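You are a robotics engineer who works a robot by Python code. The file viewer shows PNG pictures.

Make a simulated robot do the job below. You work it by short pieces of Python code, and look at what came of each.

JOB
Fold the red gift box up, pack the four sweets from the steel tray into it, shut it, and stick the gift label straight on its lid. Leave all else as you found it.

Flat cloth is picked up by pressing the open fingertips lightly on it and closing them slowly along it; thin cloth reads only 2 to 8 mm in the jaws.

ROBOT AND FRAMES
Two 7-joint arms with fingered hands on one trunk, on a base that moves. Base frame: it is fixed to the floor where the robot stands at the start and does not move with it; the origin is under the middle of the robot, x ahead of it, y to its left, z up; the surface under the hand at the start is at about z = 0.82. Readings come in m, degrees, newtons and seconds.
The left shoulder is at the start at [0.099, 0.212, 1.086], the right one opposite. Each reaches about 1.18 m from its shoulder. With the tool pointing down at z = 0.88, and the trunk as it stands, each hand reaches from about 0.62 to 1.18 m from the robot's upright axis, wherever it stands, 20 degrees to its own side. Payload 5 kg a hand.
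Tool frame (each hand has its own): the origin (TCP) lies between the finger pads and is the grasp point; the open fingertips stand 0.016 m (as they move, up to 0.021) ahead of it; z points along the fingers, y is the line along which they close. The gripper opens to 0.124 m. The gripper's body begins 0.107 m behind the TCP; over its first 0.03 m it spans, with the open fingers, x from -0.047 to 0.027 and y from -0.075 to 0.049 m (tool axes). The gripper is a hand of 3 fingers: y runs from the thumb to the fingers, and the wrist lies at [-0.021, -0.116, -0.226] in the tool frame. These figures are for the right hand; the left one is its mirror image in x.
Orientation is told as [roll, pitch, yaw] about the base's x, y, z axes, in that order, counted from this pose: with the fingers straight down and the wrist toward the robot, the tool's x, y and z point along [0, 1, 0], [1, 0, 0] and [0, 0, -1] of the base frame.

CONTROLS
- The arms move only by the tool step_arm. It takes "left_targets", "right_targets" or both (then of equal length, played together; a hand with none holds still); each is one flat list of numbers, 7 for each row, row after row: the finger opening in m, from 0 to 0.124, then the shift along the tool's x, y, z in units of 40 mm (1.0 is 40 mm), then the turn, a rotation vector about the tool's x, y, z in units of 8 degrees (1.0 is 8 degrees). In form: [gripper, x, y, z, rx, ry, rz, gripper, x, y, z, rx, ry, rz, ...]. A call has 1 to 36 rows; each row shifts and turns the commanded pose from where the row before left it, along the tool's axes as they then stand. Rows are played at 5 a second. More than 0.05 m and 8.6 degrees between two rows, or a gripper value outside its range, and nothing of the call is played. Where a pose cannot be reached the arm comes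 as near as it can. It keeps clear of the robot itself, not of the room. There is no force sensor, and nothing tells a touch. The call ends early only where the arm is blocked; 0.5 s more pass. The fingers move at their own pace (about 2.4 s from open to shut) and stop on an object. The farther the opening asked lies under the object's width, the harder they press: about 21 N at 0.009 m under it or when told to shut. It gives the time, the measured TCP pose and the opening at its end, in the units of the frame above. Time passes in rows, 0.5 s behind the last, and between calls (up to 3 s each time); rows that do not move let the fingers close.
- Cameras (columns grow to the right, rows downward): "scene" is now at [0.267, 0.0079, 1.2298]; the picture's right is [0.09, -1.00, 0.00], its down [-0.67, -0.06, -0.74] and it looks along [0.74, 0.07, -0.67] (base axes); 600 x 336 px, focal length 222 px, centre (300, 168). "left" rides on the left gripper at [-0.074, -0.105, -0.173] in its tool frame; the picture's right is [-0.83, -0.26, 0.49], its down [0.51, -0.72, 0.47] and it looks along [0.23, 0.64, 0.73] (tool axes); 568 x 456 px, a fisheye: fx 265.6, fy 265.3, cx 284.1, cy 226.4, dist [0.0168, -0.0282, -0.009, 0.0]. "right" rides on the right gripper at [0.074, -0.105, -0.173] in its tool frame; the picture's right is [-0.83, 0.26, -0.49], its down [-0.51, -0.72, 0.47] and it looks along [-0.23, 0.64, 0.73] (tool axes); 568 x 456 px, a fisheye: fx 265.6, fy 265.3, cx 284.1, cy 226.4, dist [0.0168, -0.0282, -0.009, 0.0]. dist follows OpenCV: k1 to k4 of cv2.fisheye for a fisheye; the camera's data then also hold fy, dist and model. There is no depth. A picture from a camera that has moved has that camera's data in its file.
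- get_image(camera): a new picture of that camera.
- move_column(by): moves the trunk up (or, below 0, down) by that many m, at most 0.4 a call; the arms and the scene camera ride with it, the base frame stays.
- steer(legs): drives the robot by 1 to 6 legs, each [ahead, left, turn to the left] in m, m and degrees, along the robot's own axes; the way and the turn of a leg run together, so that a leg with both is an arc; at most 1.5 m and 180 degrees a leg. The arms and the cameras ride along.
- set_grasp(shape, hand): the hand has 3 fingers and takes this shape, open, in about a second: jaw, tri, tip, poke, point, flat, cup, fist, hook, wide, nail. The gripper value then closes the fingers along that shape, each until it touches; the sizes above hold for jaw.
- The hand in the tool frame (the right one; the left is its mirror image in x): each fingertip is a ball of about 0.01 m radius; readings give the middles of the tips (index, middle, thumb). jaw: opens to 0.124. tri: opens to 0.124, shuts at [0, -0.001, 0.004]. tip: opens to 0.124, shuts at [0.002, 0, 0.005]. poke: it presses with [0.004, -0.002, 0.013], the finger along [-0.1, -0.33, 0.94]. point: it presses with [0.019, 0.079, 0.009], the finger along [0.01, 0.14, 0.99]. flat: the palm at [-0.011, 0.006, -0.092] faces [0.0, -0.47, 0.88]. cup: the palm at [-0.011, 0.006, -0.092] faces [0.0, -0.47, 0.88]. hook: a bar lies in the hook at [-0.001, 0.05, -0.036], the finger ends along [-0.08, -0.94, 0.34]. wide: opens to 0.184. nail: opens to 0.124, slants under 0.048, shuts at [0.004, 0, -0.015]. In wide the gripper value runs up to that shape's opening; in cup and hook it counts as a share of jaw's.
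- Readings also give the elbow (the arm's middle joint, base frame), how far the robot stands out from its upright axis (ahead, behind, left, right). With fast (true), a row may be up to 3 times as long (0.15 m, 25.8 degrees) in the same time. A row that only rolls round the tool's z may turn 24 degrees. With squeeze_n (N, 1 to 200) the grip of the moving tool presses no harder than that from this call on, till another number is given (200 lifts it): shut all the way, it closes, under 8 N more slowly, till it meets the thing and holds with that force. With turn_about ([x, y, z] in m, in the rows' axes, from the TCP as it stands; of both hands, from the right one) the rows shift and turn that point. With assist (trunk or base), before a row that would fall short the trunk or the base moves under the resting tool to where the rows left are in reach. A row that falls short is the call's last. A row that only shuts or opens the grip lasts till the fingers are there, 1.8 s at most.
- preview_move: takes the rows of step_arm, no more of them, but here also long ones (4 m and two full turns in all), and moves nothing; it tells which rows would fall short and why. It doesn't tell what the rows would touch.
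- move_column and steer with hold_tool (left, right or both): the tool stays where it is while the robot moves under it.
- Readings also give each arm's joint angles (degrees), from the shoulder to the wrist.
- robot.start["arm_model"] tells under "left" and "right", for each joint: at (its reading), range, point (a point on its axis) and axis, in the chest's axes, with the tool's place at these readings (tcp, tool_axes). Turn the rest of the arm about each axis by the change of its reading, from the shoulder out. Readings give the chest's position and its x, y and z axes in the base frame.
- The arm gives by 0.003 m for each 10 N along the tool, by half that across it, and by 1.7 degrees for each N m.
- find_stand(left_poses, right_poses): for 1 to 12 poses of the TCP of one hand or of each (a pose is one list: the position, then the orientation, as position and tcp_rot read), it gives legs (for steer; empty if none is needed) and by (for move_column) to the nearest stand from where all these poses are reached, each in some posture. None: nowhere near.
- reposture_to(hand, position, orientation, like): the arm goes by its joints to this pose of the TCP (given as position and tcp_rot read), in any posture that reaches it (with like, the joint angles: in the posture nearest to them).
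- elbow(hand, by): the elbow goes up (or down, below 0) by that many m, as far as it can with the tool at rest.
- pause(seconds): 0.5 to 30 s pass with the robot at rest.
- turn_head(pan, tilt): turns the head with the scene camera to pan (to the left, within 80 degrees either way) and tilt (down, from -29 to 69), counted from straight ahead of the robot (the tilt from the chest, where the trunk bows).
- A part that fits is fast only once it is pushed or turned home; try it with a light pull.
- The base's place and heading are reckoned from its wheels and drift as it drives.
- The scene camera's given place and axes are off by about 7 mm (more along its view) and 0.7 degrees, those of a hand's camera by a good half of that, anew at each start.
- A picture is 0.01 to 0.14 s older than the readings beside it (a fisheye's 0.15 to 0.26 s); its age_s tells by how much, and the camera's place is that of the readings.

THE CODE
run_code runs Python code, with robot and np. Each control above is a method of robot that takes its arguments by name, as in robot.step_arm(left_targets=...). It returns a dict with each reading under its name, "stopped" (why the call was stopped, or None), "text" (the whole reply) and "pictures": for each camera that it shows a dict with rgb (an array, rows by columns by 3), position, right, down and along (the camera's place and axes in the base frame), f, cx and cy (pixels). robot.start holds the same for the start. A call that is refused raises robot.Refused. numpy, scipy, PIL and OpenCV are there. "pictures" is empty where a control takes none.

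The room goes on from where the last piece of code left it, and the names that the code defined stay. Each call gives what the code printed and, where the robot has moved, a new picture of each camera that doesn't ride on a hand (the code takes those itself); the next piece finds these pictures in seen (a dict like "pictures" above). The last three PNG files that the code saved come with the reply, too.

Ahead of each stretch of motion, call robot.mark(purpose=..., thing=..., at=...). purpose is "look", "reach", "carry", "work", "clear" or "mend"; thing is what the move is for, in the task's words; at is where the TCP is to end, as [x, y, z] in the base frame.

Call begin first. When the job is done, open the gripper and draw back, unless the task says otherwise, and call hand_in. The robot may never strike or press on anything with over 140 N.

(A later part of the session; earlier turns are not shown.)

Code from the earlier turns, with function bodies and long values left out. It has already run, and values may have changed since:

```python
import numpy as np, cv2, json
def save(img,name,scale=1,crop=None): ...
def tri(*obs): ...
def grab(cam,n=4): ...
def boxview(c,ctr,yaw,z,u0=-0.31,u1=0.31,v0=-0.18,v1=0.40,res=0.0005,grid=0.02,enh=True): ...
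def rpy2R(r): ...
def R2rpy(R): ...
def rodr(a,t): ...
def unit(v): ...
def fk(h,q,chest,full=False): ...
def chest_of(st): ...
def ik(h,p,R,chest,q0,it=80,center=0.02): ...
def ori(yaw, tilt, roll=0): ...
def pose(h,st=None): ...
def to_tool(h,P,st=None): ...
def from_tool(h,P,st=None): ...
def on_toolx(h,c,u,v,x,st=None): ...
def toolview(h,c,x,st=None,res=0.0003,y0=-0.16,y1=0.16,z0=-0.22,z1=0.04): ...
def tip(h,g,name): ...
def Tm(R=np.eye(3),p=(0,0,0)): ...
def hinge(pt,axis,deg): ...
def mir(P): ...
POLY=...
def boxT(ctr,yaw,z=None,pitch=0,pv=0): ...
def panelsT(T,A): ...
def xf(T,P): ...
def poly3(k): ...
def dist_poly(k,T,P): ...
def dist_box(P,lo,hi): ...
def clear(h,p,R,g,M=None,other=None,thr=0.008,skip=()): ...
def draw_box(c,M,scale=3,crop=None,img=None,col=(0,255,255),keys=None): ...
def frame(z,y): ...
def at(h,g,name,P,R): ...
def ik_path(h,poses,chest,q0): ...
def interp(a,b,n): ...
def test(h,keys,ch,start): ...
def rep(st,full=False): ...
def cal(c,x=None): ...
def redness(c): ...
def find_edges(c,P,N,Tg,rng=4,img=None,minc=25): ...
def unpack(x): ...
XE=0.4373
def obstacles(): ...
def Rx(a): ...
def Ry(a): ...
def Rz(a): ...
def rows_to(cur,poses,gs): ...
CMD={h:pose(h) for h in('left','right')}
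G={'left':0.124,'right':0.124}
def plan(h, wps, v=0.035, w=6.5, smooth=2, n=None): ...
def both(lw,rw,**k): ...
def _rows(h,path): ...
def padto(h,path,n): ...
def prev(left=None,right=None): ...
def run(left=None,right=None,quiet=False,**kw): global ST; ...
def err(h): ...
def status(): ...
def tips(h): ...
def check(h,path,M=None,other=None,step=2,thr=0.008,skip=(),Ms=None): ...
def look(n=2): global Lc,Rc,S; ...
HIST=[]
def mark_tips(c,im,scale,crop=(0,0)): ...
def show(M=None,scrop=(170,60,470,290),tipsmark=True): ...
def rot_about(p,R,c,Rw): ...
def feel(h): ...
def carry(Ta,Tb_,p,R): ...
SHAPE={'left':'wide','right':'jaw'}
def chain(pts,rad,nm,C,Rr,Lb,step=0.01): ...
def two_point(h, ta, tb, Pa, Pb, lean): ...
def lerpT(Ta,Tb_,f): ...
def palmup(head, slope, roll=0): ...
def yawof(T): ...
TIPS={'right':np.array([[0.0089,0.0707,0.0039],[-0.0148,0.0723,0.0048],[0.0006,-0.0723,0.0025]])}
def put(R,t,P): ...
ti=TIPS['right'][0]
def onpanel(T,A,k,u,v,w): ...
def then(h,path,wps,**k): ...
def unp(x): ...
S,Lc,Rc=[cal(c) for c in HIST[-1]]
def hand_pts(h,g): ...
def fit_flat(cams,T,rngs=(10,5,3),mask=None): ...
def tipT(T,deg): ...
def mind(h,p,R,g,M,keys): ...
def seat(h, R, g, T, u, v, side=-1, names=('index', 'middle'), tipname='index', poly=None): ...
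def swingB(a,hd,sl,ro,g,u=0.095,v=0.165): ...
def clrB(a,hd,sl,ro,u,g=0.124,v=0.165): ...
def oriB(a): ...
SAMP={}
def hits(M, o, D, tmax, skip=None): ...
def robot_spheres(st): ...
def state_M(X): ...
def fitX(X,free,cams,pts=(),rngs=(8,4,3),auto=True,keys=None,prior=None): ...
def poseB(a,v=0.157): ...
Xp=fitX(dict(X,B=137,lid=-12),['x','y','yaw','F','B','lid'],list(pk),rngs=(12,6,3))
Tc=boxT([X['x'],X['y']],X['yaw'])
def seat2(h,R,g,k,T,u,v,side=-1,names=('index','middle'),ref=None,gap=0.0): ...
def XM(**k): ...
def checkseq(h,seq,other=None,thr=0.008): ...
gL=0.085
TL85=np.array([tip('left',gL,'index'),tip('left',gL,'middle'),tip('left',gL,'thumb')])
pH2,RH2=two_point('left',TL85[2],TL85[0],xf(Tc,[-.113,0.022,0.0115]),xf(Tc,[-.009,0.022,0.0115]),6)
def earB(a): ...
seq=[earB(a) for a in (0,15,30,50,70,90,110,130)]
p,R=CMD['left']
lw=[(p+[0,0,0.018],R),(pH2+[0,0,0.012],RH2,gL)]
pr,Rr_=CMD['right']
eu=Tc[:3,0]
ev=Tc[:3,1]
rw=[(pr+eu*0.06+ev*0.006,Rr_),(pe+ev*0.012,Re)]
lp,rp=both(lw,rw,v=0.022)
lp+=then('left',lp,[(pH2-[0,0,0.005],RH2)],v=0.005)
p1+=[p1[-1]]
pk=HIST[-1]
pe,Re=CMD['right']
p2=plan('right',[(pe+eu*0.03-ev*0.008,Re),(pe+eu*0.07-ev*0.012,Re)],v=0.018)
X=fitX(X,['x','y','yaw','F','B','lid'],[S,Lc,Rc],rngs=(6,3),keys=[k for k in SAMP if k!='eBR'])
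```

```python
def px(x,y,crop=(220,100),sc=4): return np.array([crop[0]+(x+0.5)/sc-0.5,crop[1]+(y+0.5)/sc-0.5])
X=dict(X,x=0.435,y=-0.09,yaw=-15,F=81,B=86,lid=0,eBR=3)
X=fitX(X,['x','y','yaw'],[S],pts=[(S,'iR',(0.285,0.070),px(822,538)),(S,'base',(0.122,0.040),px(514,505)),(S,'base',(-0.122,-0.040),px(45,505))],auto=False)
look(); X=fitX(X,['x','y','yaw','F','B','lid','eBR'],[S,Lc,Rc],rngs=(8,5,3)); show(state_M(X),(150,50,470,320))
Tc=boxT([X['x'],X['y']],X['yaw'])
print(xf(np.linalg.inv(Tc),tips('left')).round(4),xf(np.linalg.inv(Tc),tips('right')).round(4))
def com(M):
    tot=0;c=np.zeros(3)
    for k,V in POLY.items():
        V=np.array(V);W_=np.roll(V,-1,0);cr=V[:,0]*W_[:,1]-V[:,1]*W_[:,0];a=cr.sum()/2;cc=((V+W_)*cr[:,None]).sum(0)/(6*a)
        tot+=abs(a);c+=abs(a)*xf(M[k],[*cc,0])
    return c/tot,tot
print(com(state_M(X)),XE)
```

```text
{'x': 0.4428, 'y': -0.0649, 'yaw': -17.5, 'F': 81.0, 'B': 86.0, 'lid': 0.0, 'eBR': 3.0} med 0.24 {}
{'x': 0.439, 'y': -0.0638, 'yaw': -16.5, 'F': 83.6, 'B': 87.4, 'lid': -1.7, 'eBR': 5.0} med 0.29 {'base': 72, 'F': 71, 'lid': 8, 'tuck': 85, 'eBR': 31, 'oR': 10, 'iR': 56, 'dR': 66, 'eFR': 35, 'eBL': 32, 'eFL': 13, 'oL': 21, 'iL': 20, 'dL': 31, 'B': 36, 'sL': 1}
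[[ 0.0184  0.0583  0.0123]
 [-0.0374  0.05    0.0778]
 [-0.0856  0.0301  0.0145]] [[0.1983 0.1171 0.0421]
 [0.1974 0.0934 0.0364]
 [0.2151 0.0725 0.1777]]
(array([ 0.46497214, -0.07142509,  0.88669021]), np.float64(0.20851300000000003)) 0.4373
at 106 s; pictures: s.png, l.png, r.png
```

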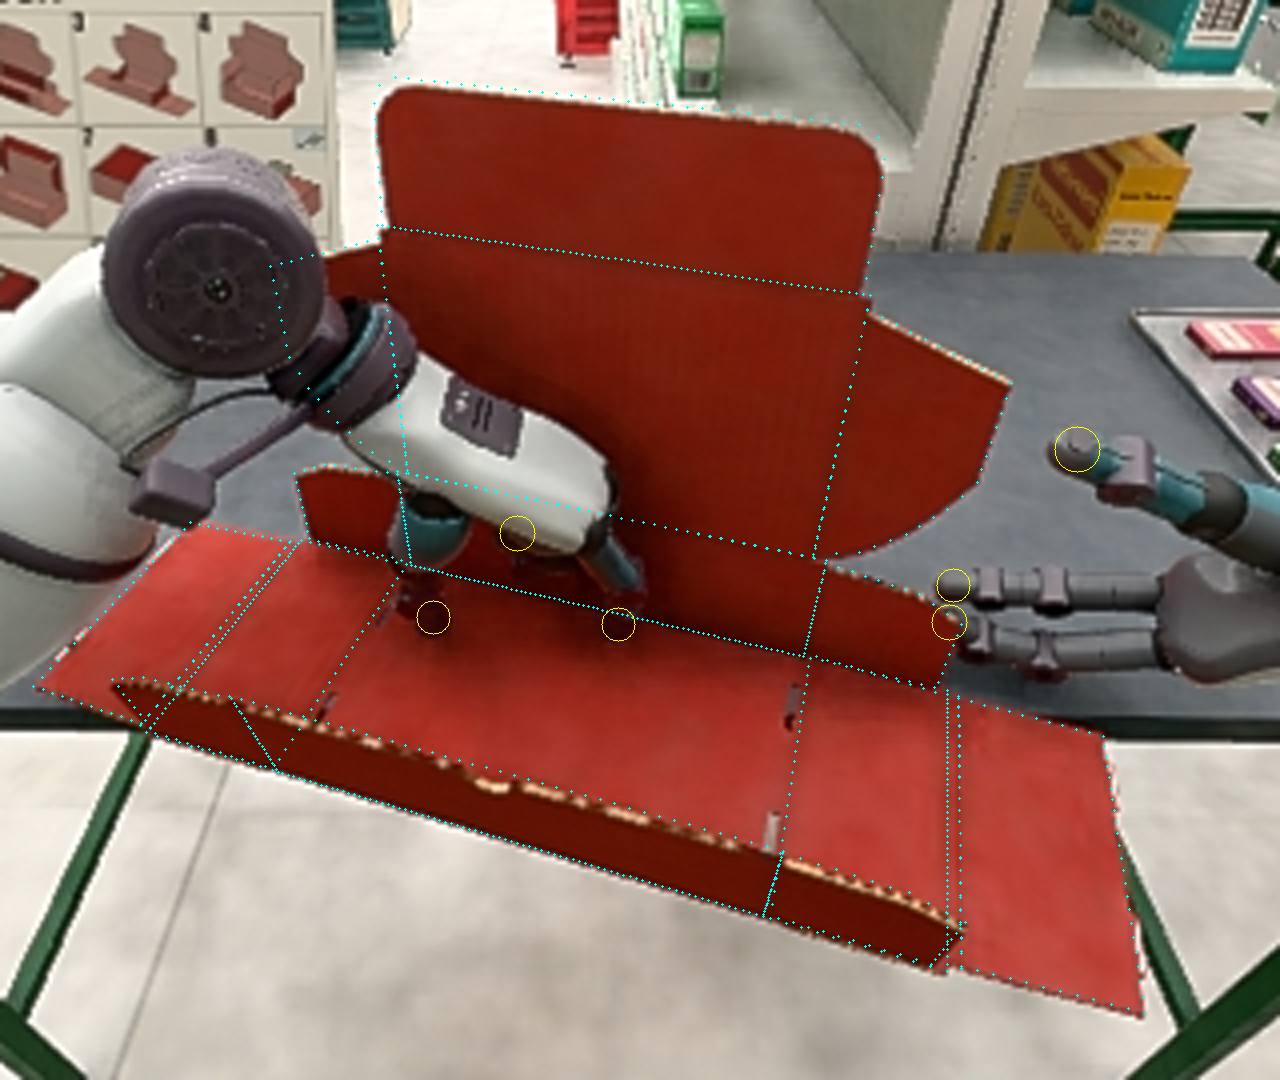

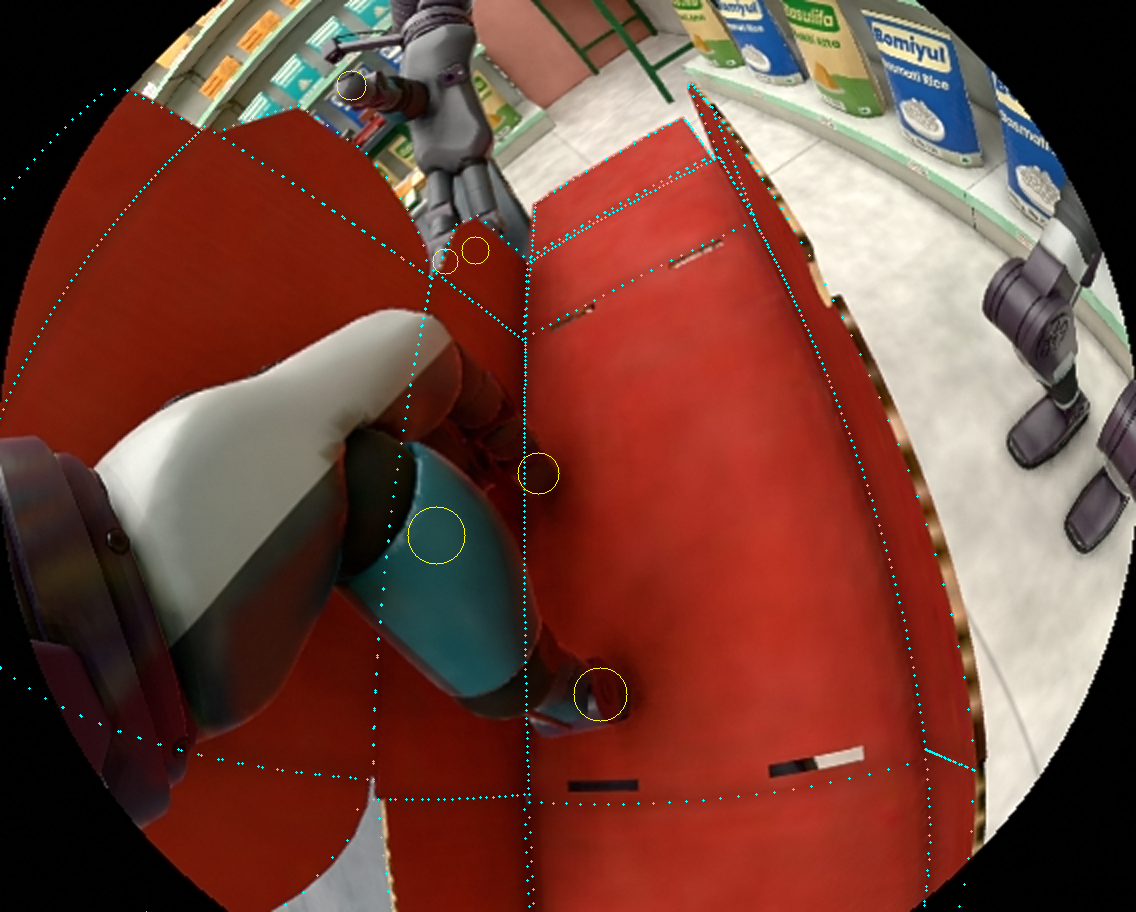

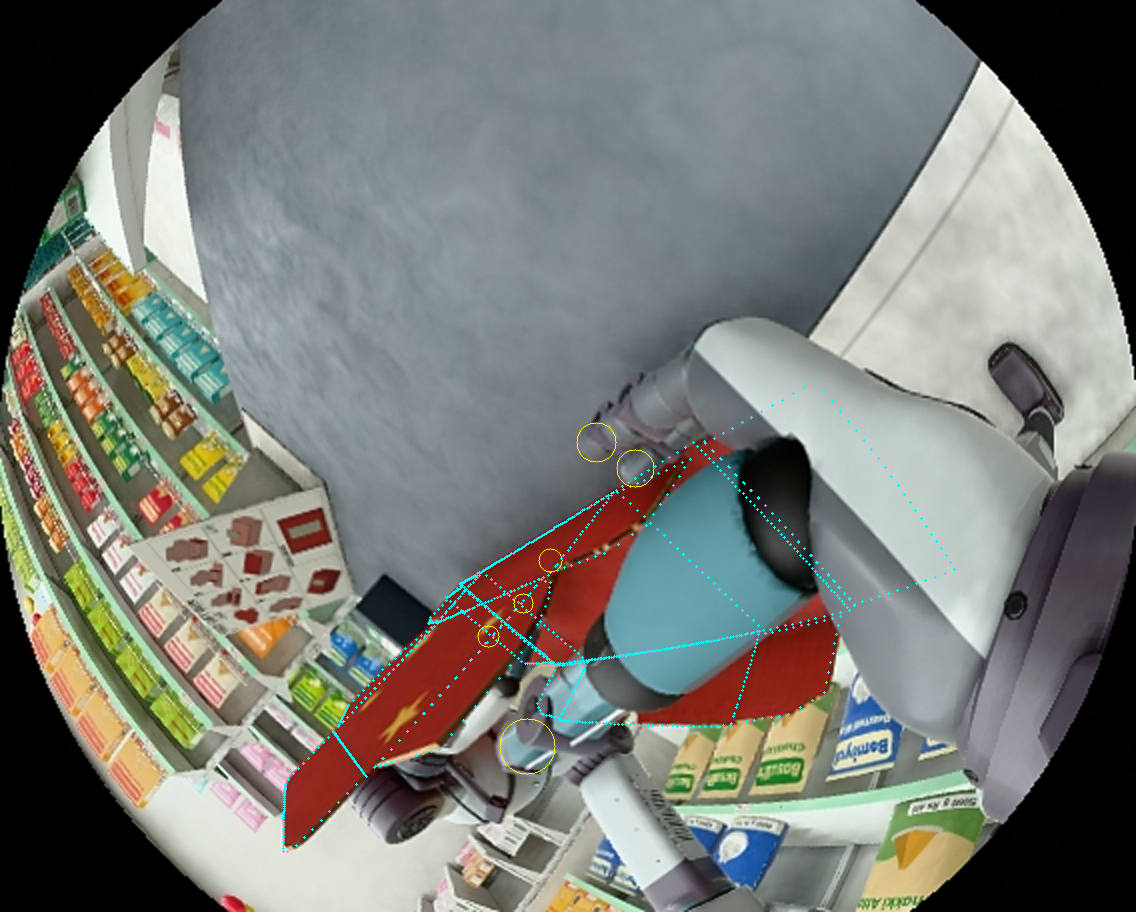

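```python
W=np.array([[-7.8,101.5,-19.5],[16.3,102.1,-18.2],[0.3,-103.2,-19.9]])/1000
def braceL(T,um=0.088,v=0.0645,w=0.0105,lean=22,h='left',W=W):
    # thumb and index at height w; thumb and middle at v (along the back wall)
    sg=1 if h=='left' else -1
    p,R=two_point(h,W[2],W[0],np.array([-.1*sg,0,0.]),np.array([.1*sg,0,0.]),lean*sg)
    d=R@(W[1]-W[2]); R=Rz(-np.degrees(np.arctan2(d[1]*sg,d[0]*sg)))@R
    R=T[:3,:3]@R; m=R@W[1]; th=R@W[2]
    P=xf(T,[um*sg,v,0])-m; P[2]=T[2,3]+w-th[2]
    return P,R
Tg=boxT([0.482,-0.095],0)
pb,Rb=braceL(Tc,v=0.03,w=0.045)
SHAPE['left']='wide'; print(clear('left',pb,Rb,0.184,XM(),thr=0.02),mind('left',*braceL(Tc),0.184,XM(),['B','lid','tuck','dL','eBL','F'])); print(xf(np.linalg.inv(Tc),W@braceL(Tc)[1].T+braceL(Tc)[0]).round(4)); SHAPE['left']='tip'
p,R=CMD['left']; pr,Rr_=CMD['right']
lp=plan('left',[(p+[0,0,0.012]-Tc[:3,1]*0.004,R),(pb,Rb,0.124)],v=0.02)
rp=plan('right',[(pr+[0.03,-0.045,0.0],Rr_),(pr+[0.10,-0.05,0.0],Rr_)],n=len(lp))
check('left',lp,XM(),rp,step=1,skip=('table',)); check('right',rp,XM(),lp)
print(clear('right',*rp[-1],panelsT(Tg,{'F':82,'B':86}),thr=0.03))
```

```text
[] {'B': 1.0, 'lid': 17.0, 'tuck': 42.0, 'dL': 19.0, 'eBL': 4.0, 'F': 35.0}
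[[ 0.0858  0.0418  0.0105]
 [ 0.088   0.0645  0.0183]
 [-0.1178  0.0645  0.0105]]
  left 0 ['base/thumbtip:2', 'B/middle5:-2', 'lid/middle6:-1']
  left 1 ['B/middle5:6', 'lid/middle5:7']
left 6 rows; end q [ 89.  45. -50. 126.  87. -73. -48.] elbow [0.28 0.44 0.89]
right 6 rows; end q [ 70.  78. -37. 115. 122. -45. 112.] elbow [ 0.07 -0.76  1.  ]
['table/middle2:16', 'eBR/middletip:28', 'iR/middle5:15']
at 106 s; pictures: none, as the robot has not moved
```

```python
robot.mark(purpose='mend',thing='red gift box (push it back square onto the table)',at=[float(v) for v in braceL(Tg)[0]])
run(lp,rp,quiet=True)
ST=robot.set_grasp(shape='wide',hand='left'); G['left']=0.184; SHAPE['left']='wide'
Sx=cal(grab('scene',1)); Sx['st']=ST; X=fitX(X,['x','y','yaw'],[Sx],rngs=(5,3)); Tc=boxT([X['x'],X['y']],X['yaw'])
wp=[braceL(Tc,v=0.05,w=0.018),braceL(Tc,w=0.015)]+[braceL(lerpT(Tc,Tg,f),w=0.015,um=0.088+0.005*f) for f in (0.33,0.66,1)]
path=plan('left',wp[:1],v=0.02); path+=then('left',path,wp[1:],v=0.009,w=2.2)
check('left',path,None); run(path)
look(); X=fitX(dict(X,x=0.481,y=-0.09,yaw=-2),['x','y','yaw','F','B','lid','eBR'],[S,Lc,Rc],rngs=(14,8,5,3)); show(state_M(X),(150,50,470,320))
Tc=boxT([X['x'],X['y']],X['yaw']); print(xf(np.linalg.inv(Tc),tips('left')).round(4))
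```

```text
{'x': 0.4386, 'y': -0.0638, 'yaw': -16.6, 'F': 83.6, 'B': 87.4, 'lid': -1.7, 'eBR': 5.0} med 0.32 {'base': 36, 'F': 36, 'lid': 1, 'tuck': 44, 'eBR': 15, 'oR': 10, 'iR': 28, 'dR': 25, 'eFR': 10, 'eFL': 12, 'oL': 10, 'iL': 8}
  left 2 ['table/thumbtip:6']
  left 4 ['table/thumbtip:4']
  left 6 ['table/thumbtip:3']
  left 8 ['table/thumbtip:3']
  left 10 ['table/thumbtip:3']
  left 12 ['table/thumbtip:3']
  left 13 ['table/thumbtip:3']
left 14 rows; end q [ 94.  41. -58. 120.  73. -67. -33.] elbow [0.31 0.42 0.9 ]
left t 112.0 p [0.5448, -0.0836, 0.8217] err mm [-1.1  2.4  2.5] deg [0.2 0.2 0.2] w 0.184 q [82, 32, -41, 120, 67, -80, -37] el [0.29, 0.36, 0.81]
right t 112.0 p [0.5656, -0.3402, 0.9279] err mm [ 0.6  0.6 -0.3] deg [0.  0.1 0.2] w 0.1219 q [77, 79, -44, 115, 124, -44, 111] el [0.07, -0.76, 1.02]
{'x': 0.4827, 'y': -0.0863, 'yaw': -2.5, 'F': 83.7, 'B': 85.0, 'lid': 1.6, 'eBR': 6.8} med 0.33 {'base': 37, 'F': 95, 'lid': 48, 'tuck': 87, 'eBR': 20, 'oR': 16, 'iR': 53, 'dR': 63, 'eFR': 36, 'eFL': 10, 'oL': 17, 'iL': 4, 'B': 34, 'dL': 28, 'eBL': 17}
[[ 0.0946  0.045   0.0167]
 [ 0.0962  0.0665  0.0244]
 [-0.1087  0.0574  0.0176]]
at 112 s; pictures: scene, s.png, l.png, r.png
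```

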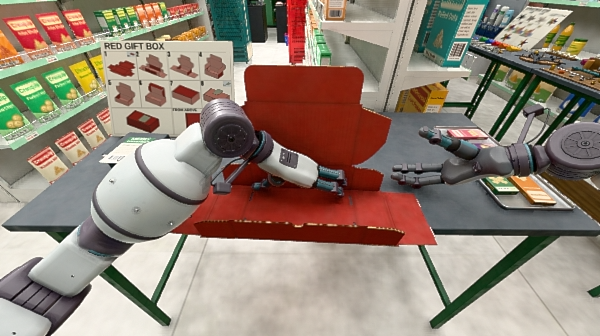

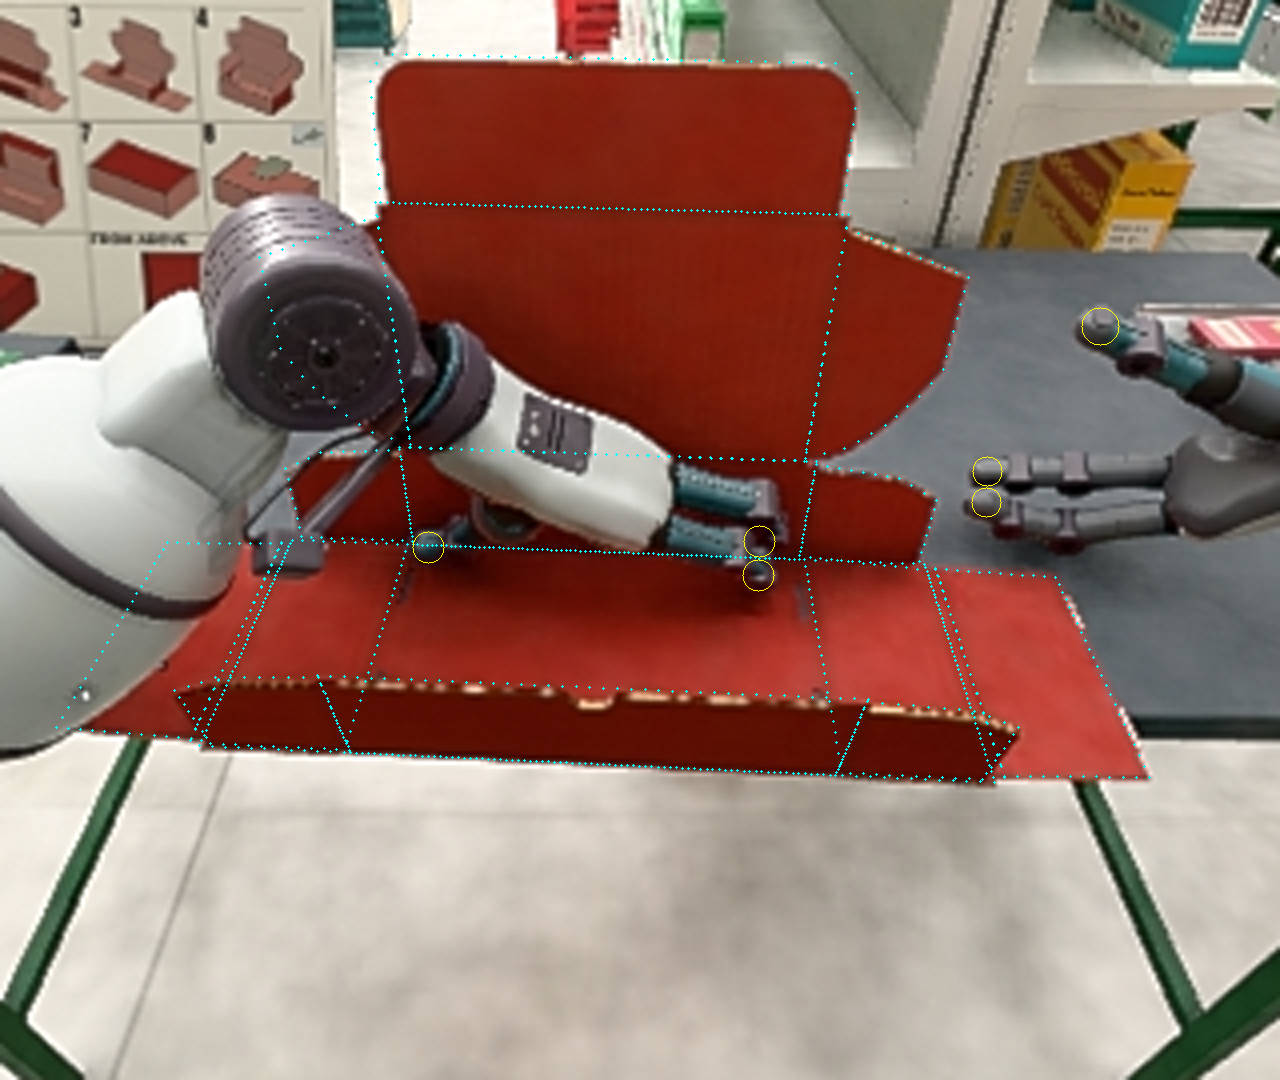

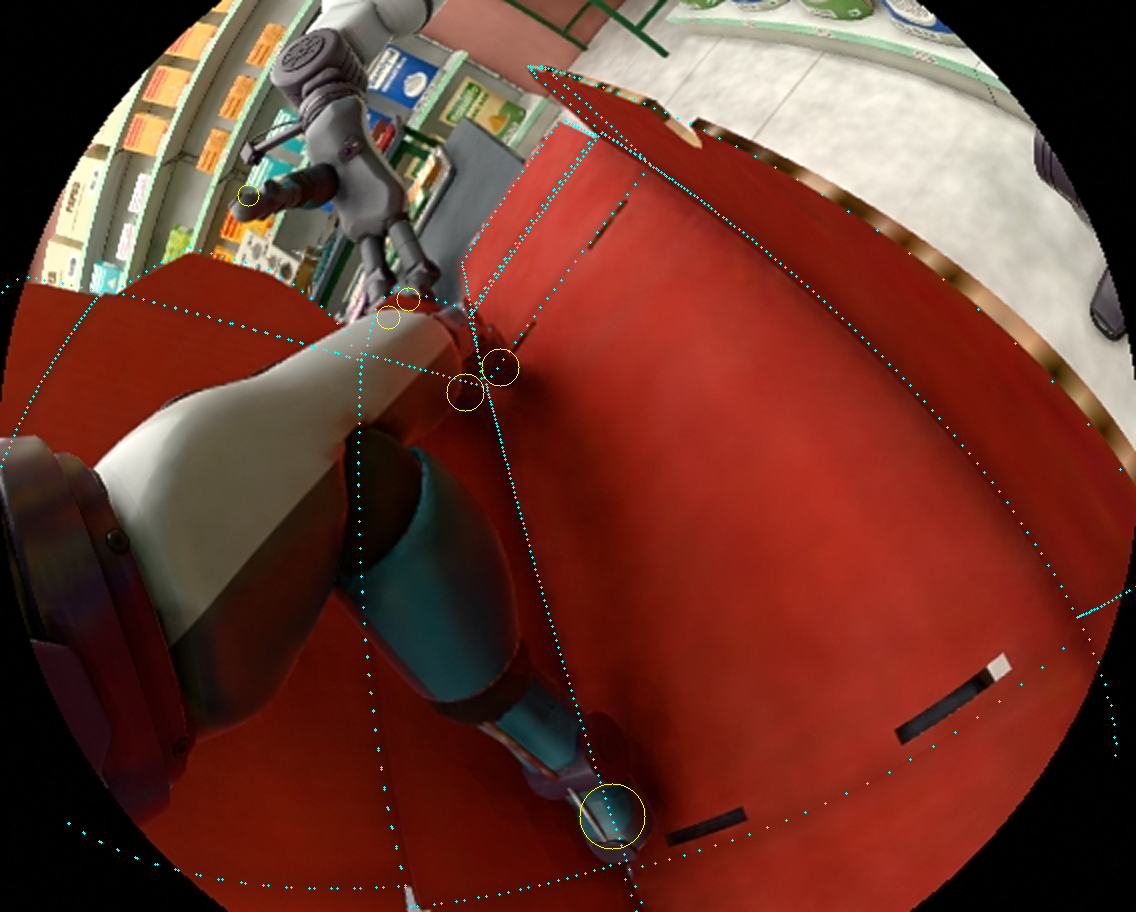

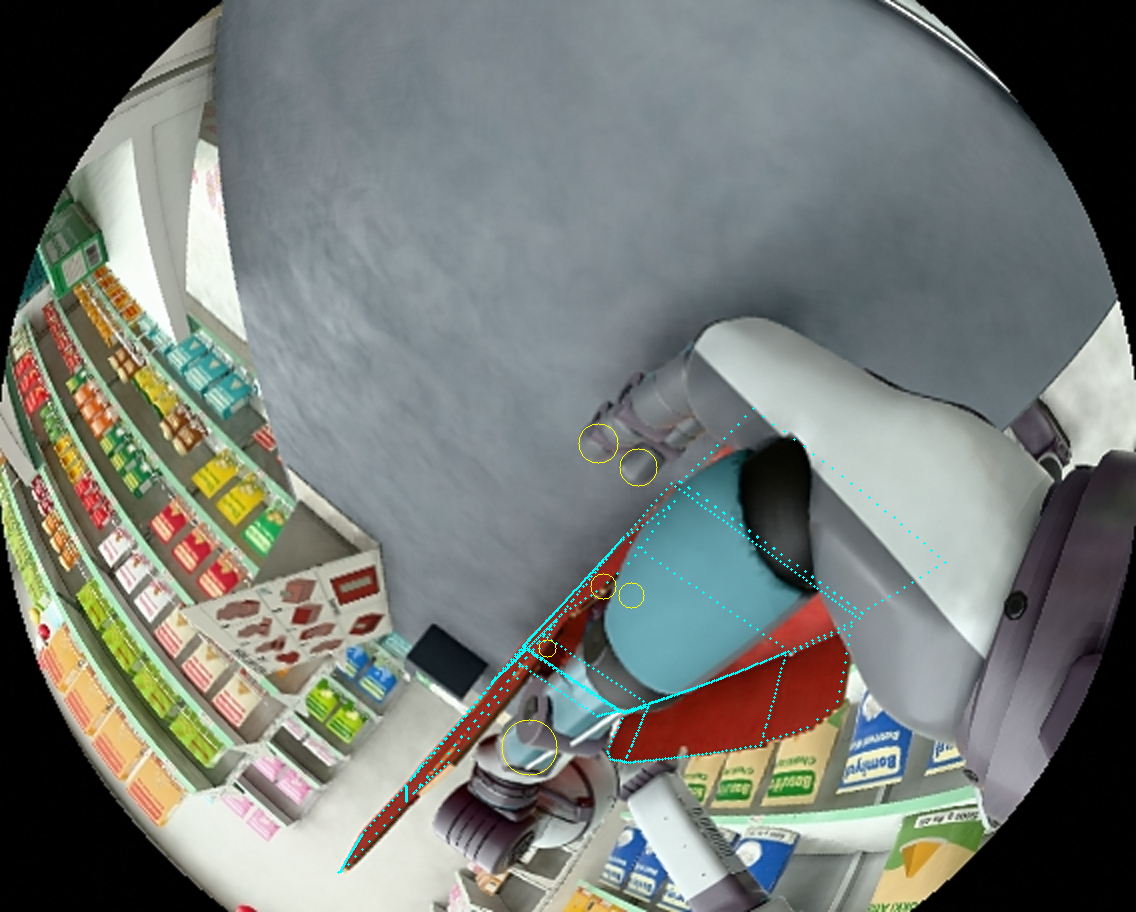

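```python
pb,Rb=braceL(Tc,um=0.074,w=0.0105)
print(mind('left',pb,Rb,0.184,XM(eBR=132),['B','eBR','eBL','lid']))
lp=plan('left',[(pb+[0,0,0.004],Rb)],v=0.012); lp+=then('left',lp,[(pb-[0,0,0.008],Rb)],v=0.004)
eu=Tc[:3,0]; ev=Tc[:3,1]
(pe,Re),_,_=earB(5)
rp=plan('right',[(pe+ev*0.012+eu*0.03,Re),(pe+ev*0.008,Re)],v=0.015); check('right',rp,XM(),lp,step=1)
robot.mark(purpose='reach',thing='back right ear of the red gift box',at=[float(v) for v in pe])
run(lp,rp); feel('left')
def quick(free=('x','y','yaw'),keys=None,n=1,**k):
    global X
    look(n); X=fitX(dict(X,**k),list(free),[S,Lc,Rc],rngs=(8,4,3),keys=keys); return boxT([X['x'],X['y']],X['yaw'])
NOE=[k for k in SAMP if k[0]!='e']
robot.mark(purpose='work',thing='back right ear of the red gift box (fold in)',at=[float(v) for v in earB(128)[0][0]])
run(right=plan('right',[earB(a)[0] for a in (5,20,35,50)],v=0.008,w=5))
Tc=quick(('x','y','yaw','B','lid'),NOE,eBR=45); show(XM(),(220,100,470,290))
```

```text
{'B': 3.0, 'eBR': 3.0, 'eBL': 1.0, 'lid': 20.0}
right 9 rows; end q [ 77.  57. -33.  99. 123. -80.  86.] elbow [ 0.18 -0.68  0.89]
left t 114.3 p [0.5475, -0.0597, 0.8139] err mm [-0.3  1.4  7.2] deg [-0.1 -0.1  0.1] w 0.184 q [80, 35, -40, 119, 71, -79, -43] el [0.27, 0.38, 0.81]
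right t 114.3 p [0.5588, -0.2832, 0.922] err mm [1.4 2.3 1.6] deg [ 0.2 -0.1  0. ] w 0.1219 q [83, 60, -43, 99, 128, -75, 83] el [0.18, -0.7, 0.93]
  cmd z 0.8067 err [-0.3  1.4  7.2] [-0.1 -0.1  0.1] tips [0.8313 0.8381 0.83  ] [[-7.0, 102.0, -19.7], [15.4, 101.9, -17.9], [0.7, -103.6, -19.0]]
left t 116.4 p [0.5472, -0.0603, 0.8143] err mm [-0.6  0.8  7.6] deg [-0.3 -0.2  0.2] w 0.1836 q [80, 35, -40, 119, 71, -79, -43] el [0.28, 0.38, 0.81]
right t 116.4 p [0.5101, -0.2724, 0.9263] err mm [2.5 0.  0.7] deg [ 0.1 -0.2 -0.2] w 0.1222 q [78, 69, -42, 112, 128, -63, 92] el [0.12, -0.74, 0.96]
{'x': 0.4838, 'y': -0.087, 'yaw': -2.4, 'F': 83.7, 'B': 90.0, 'lid': 1.0, 'eBR': 45.0} med 0.31 {'base': 70, 'F': 81, 'lid': 9, 'tuck': 88, 'oR': 11, 'iR': 37, 'dR': 58, 'oL': 14, 'iL': 7, 'B': 36, 'dL': 19}
at 116 s; pictures: scene, s.png, l.png, r.png
```

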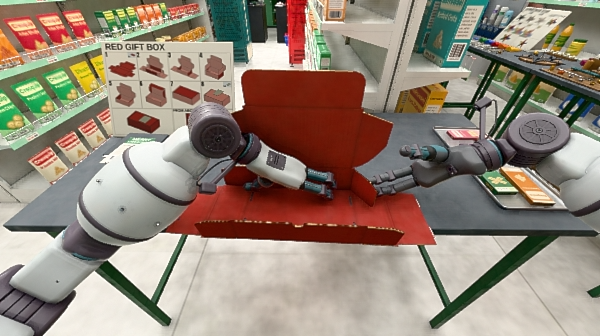

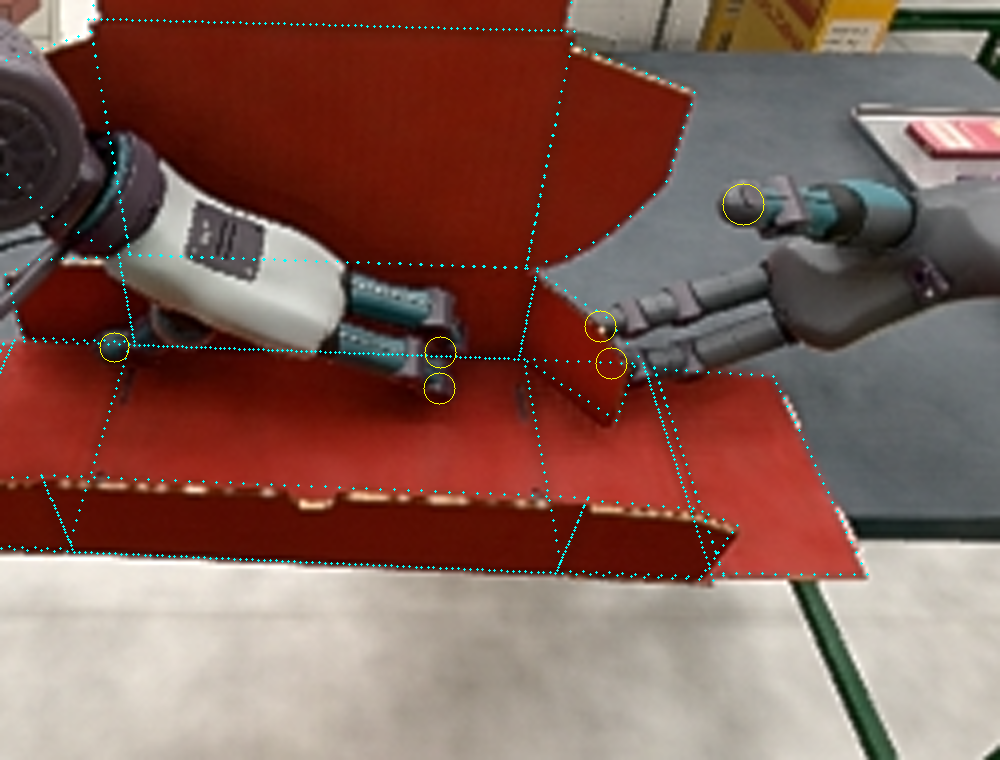

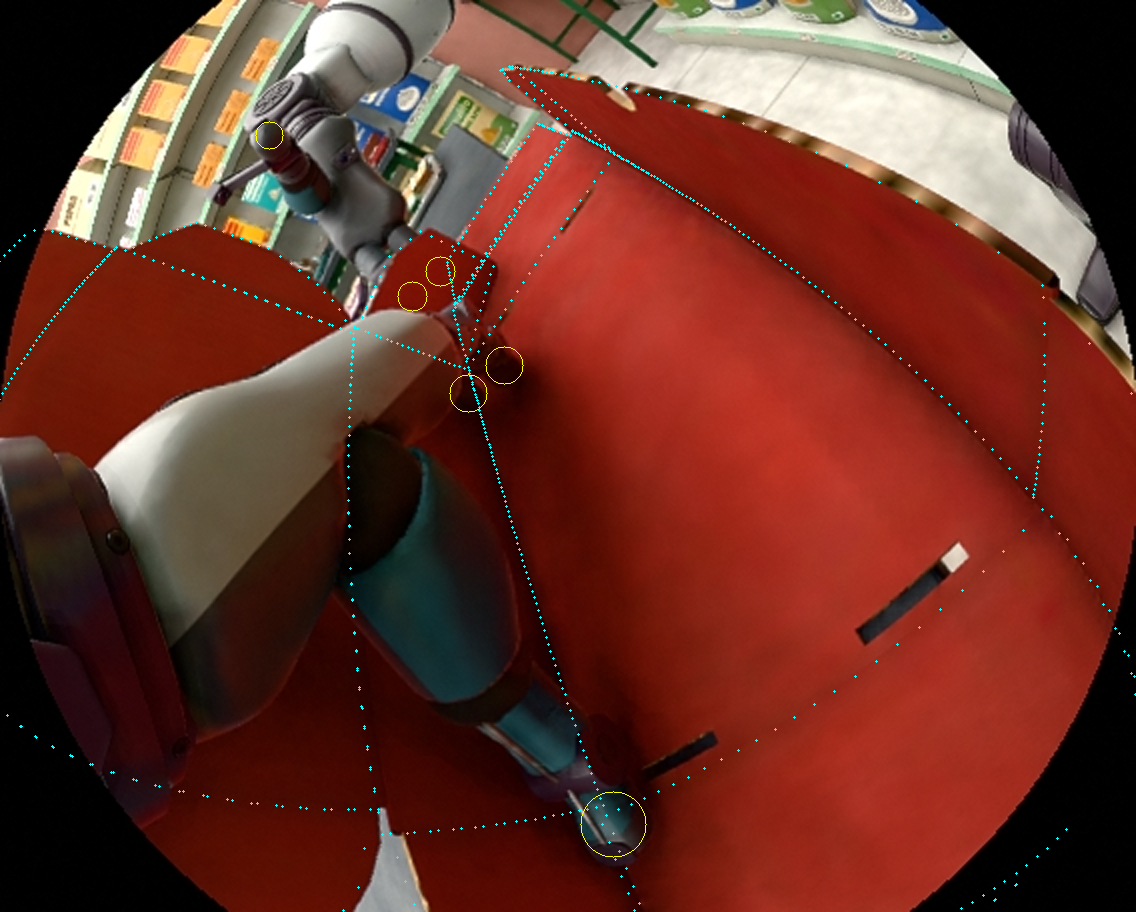

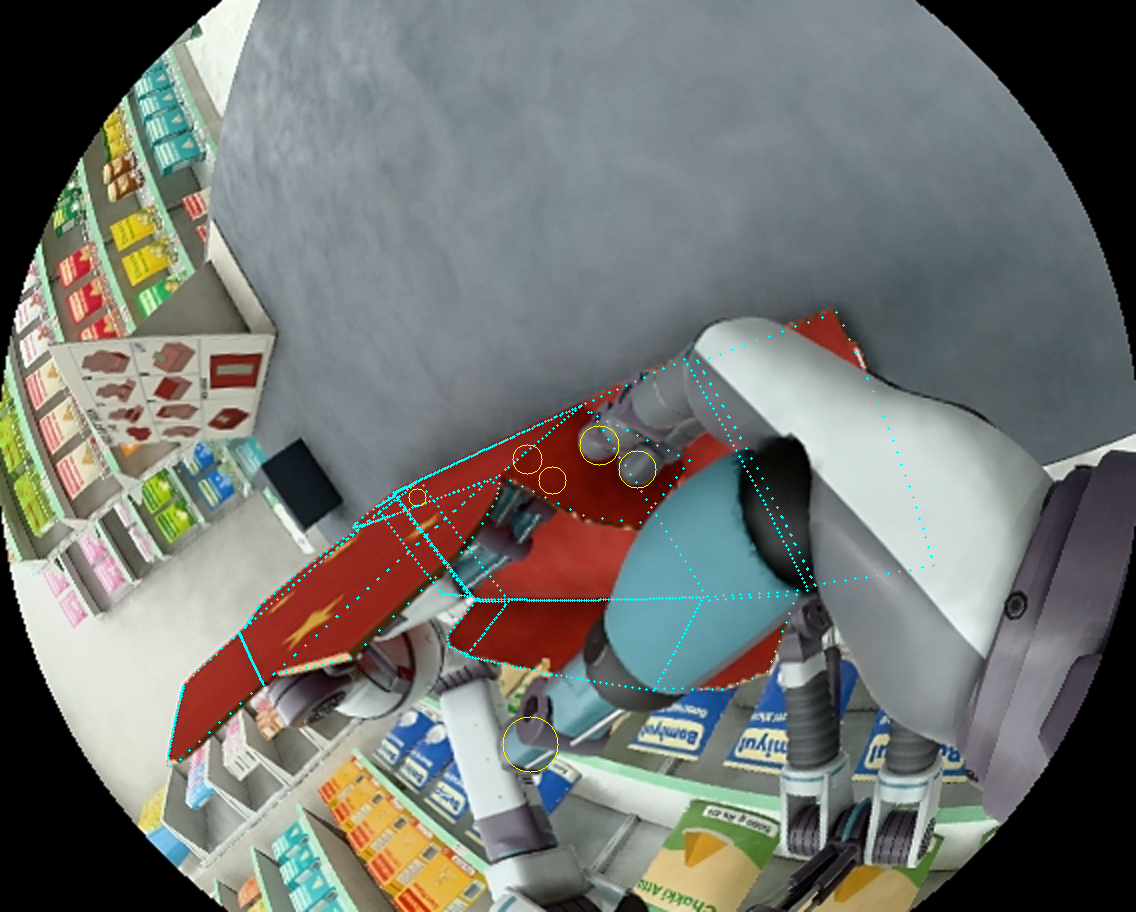

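```python
X['B']=88
p1=plan('right',[earB(a)[0] for a in (70,90,110,130)],v=0.012,w=6); p1+=[p1[-1]]
run(right=p1,quiet=True); look(1); pk=HIST[-1]
pe,Re=CMD['right']; eu=Tc[:3,0]; ev=Tc[:3,1]
p2=plan('right',[(pe+eu*0.03-ev*0.008,Re),(pe+eu*0.075-ev*0.012,Re)],v=0.018)
robot.mark(purpose='clear',thing='back right ear of the red gift box',at=[float(v) for v in p2[-1][0]])
run(right=p2)
Tc=quick(('x','y','yaw','B','lid','F'),NOE,2,eBR=85); show(XM(),(220,100,470,290))
save(np.hstack([draw_box(pk[0],XM(eBR=128),5,(300,130,420,250),keys=['eBR']),draw_box(pk[2],XM(eBR=128),3,(200,140,400,340),keys=['eBR']),draw_box(Lc,XM(),3,(170,40,370,240),keys=['eBR'])]),'l.png')
```

```text
left t 120.3 p [0.5469, -0.0605, 0.8145] err mm [-0.9  0.6  7.8] deg [-0.2 -0.1  0.2] w 0.1836 q [80, 35, -40, 119, 71, -79, -43] el [0.28, 0.38, 0.81]
right t 120.3 p [0.4784, -0.2743, 0.928] err mm [ 1.2 -1.5  1.1] deg [-0.1  0.1  0.1] w 0.1242 q [73, 86, -46, 132, 113, -31, 125] el [0.03, -0.77, 1.05]
{'x': 0.4833, 'y': -0.0872, 'yaw': -2.1, 'F': 84.4, 'B': 83.7, 'lid': 0.7, 'eBR': 85.0} med 0.27 {'base': 37, 'F': 65, 'B': 12, 'lid': 5, 'tuck': 92, 'oR': 24, 'iR': 39, 'dR': 73, 'oL': 10, 'iL': 7, 'dL': 29}
at 120 s; pictures: scene, s.png, r.png, l.png
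```

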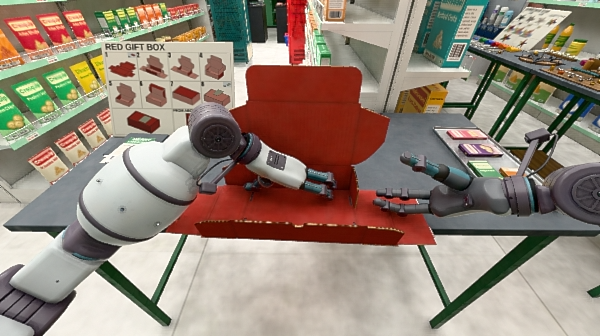

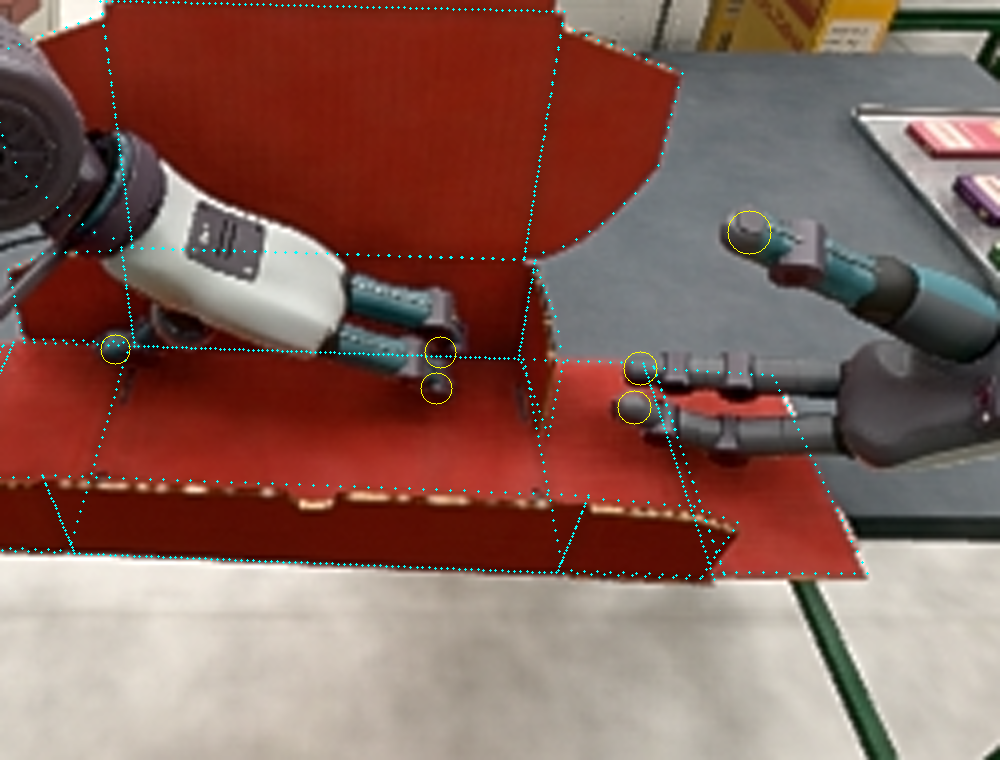

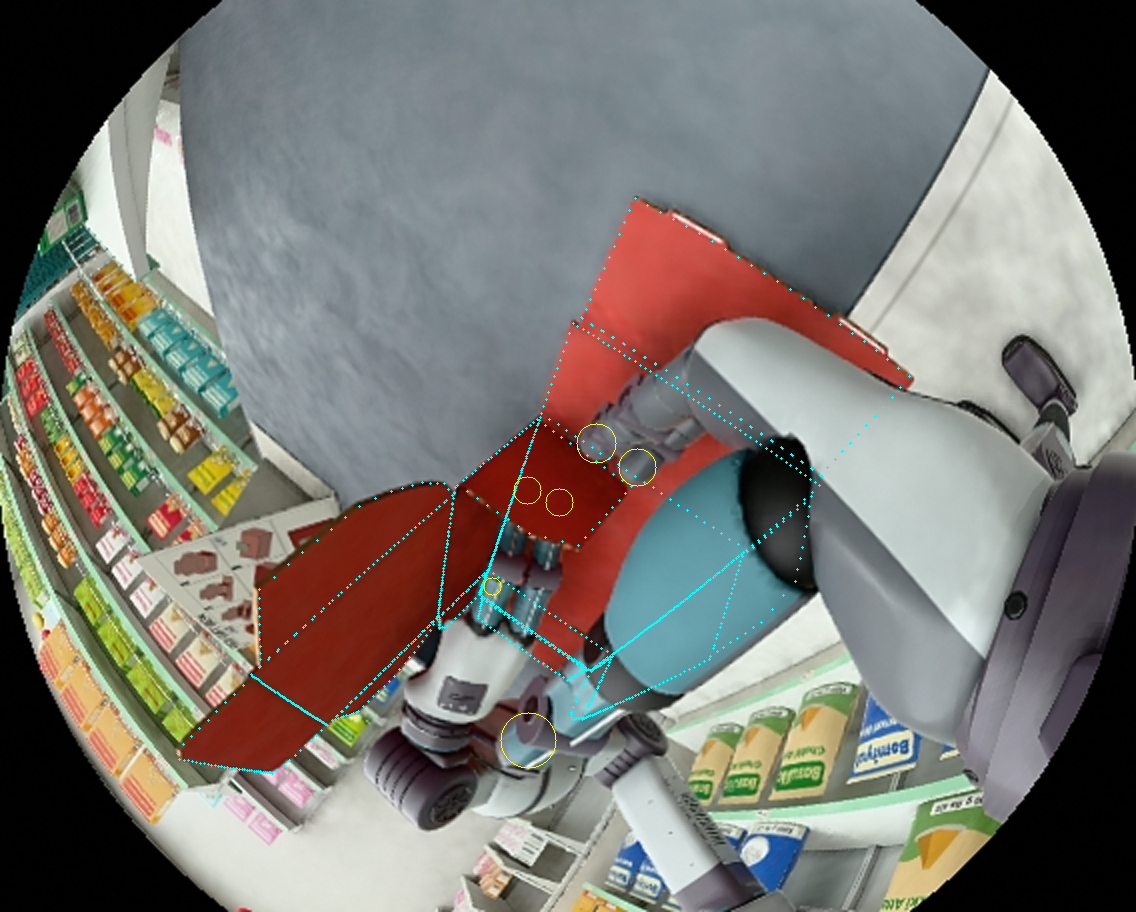

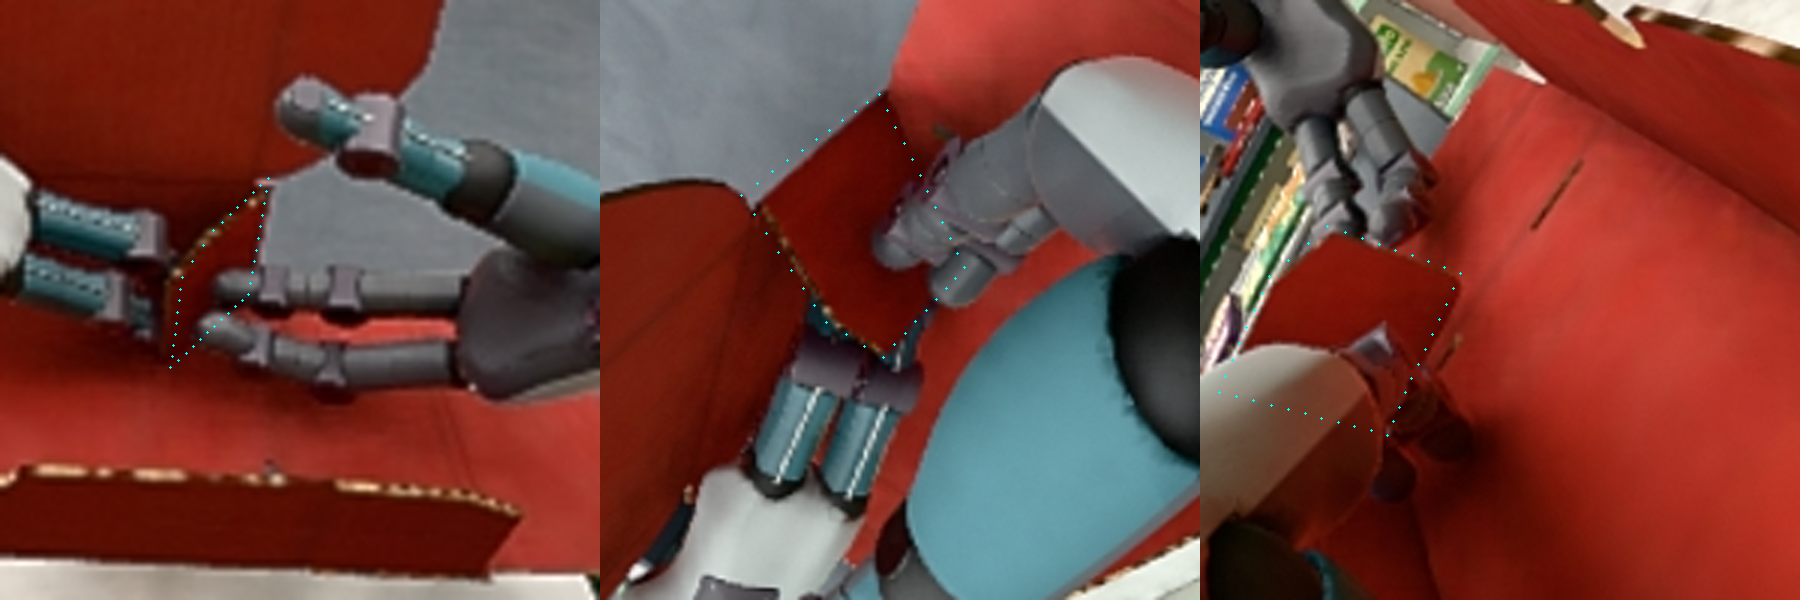

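```python
X['eBR']=86.5; X['F']=83
def wallF(a):
    M=XM(F=a); R=palmup(np.interp(a,[83,133],[80,86])+X['yaw'],np.interp(a,[83,133],[14,20]))
    return seat2('right',R,0.124,'F',M['F'],0.055,-0.136,ref=('index',)),0.124,M
def earF(a):
    M=XM(eFR=a,F=88); R=palmup(np.interp(a,[0,60,130],[78,85,105])+X['yaw'],10,np.interp(a,[0,60,130],[0,0,-10]))
    return seat2('right',R,0.124,'eFR',M['eFR'],np.interp(a,[0,130],[0.174,0.174]),-0.077-0.036),0.124,M
pr,Rr_=CMD['right']; up=np.array([0,0,1.])
(pf,Rf),_,_=wallF(83)
rp=plan('right',[(pr+eu*0.045-ev*0.03+up*0.02,Rr_),put(Rf,ti,xf(Tc,[0.20,-0.105,0.07])),put(Rf,ti,xf(Tc,[0.15,-0.115,0.065])),(pf-ev*0.012,Rf)],v=0.028)
check('right',rp,XM(),step=1)
checkseq('right',[wallF(a) for a in (83,100,120,135)])
checkseq('right',[earF(a) for a in (0,15,30,50,70,90,110,130)])
prev(right=rp+[wallF(a)[0]+(0.124,) for a in (83,100,120,135,83)]+[earF(a)[0]+(0.124,) for a in (0,30,70,110,130)])
```

```text
right 4 ['eFR/middletip:4']
  right 5 ['eFR/indextip:6']
  right 6 ['IK 0.002 0.3 [ 79.  98. -49. 142. 132. -40. 125.]']
  right 7 ['IK 0.010 1.7 [ 82.  93. -50. 142. 126. -41. 131.]']
  right 8 ['IK 0.016 2.6 [ 87.  88. -54. 142. 120. -42. 138.]']
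  right 9 ['IK 0.019 3.1 [ 94.  83. -60. 142. 115. -42. 145.]']
  right 10 ['IK 0.022 3.5 [100.  79. -67. 142. 110. -41. 151.]']
  right 11 ['IK 0.022 3.6 [106.  77. -73. 142. 108. -40. 154.]']
right 12 rows; end q [106.  77. -73. 142. 108. -40. 154.] elbow [ 0.11 -0.75  1.04]
  right 0 ['F/indextip:0', 'eFR/index7:6', 'IK 0.016 2.5 [ 87.  74. -52. 142. 103. -45. 158.]']
  right 1 ['F/indextip:0']
  right 2 ['F/indextip:0']
  right 3 ['F/indextip:0']
right 4 rows; end q [ 95.  67. -57. 135. 103. -55. 156.] elbow [ 0.16 -0.73  0.99]
  right 0 ['eFR/indextip:0']
  right 1 ['eFR/indextip:0']
  right 2 ['eFR/indextip:0']
  right 3 ['eFR/indextip:0']
  right 4 ['eFR/indextip:0']
  right 5 ['eFR/indextip:-0']
  right 6 ['eFR/middletip:0']
  right 7 ['eBR/index3:7', 'eFR/middletip:-0']
right 8 rows; end q [ 78.  66. -42. 120. 125. -66. 108.] elbow [ 0.13 -0.73  0.94]
['right hand would fall short: row 9, 10, 11, 12, 13, 17 (row 9: joint 4 at its end (1 is at the shoulder); short by 0.028 m and 0.0 degrees; another posture of the arm reaches the last pose; with assist the robot looks for a place from which the rows are in reach)', 'right fingertips at the last pose, as now bent (base frame): [[0.462, -0.189, 0.863], [0.438, -0.194, 0.858], [0.434, -0.213, 1.002]]']
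at 120 s; pictures: scene
```

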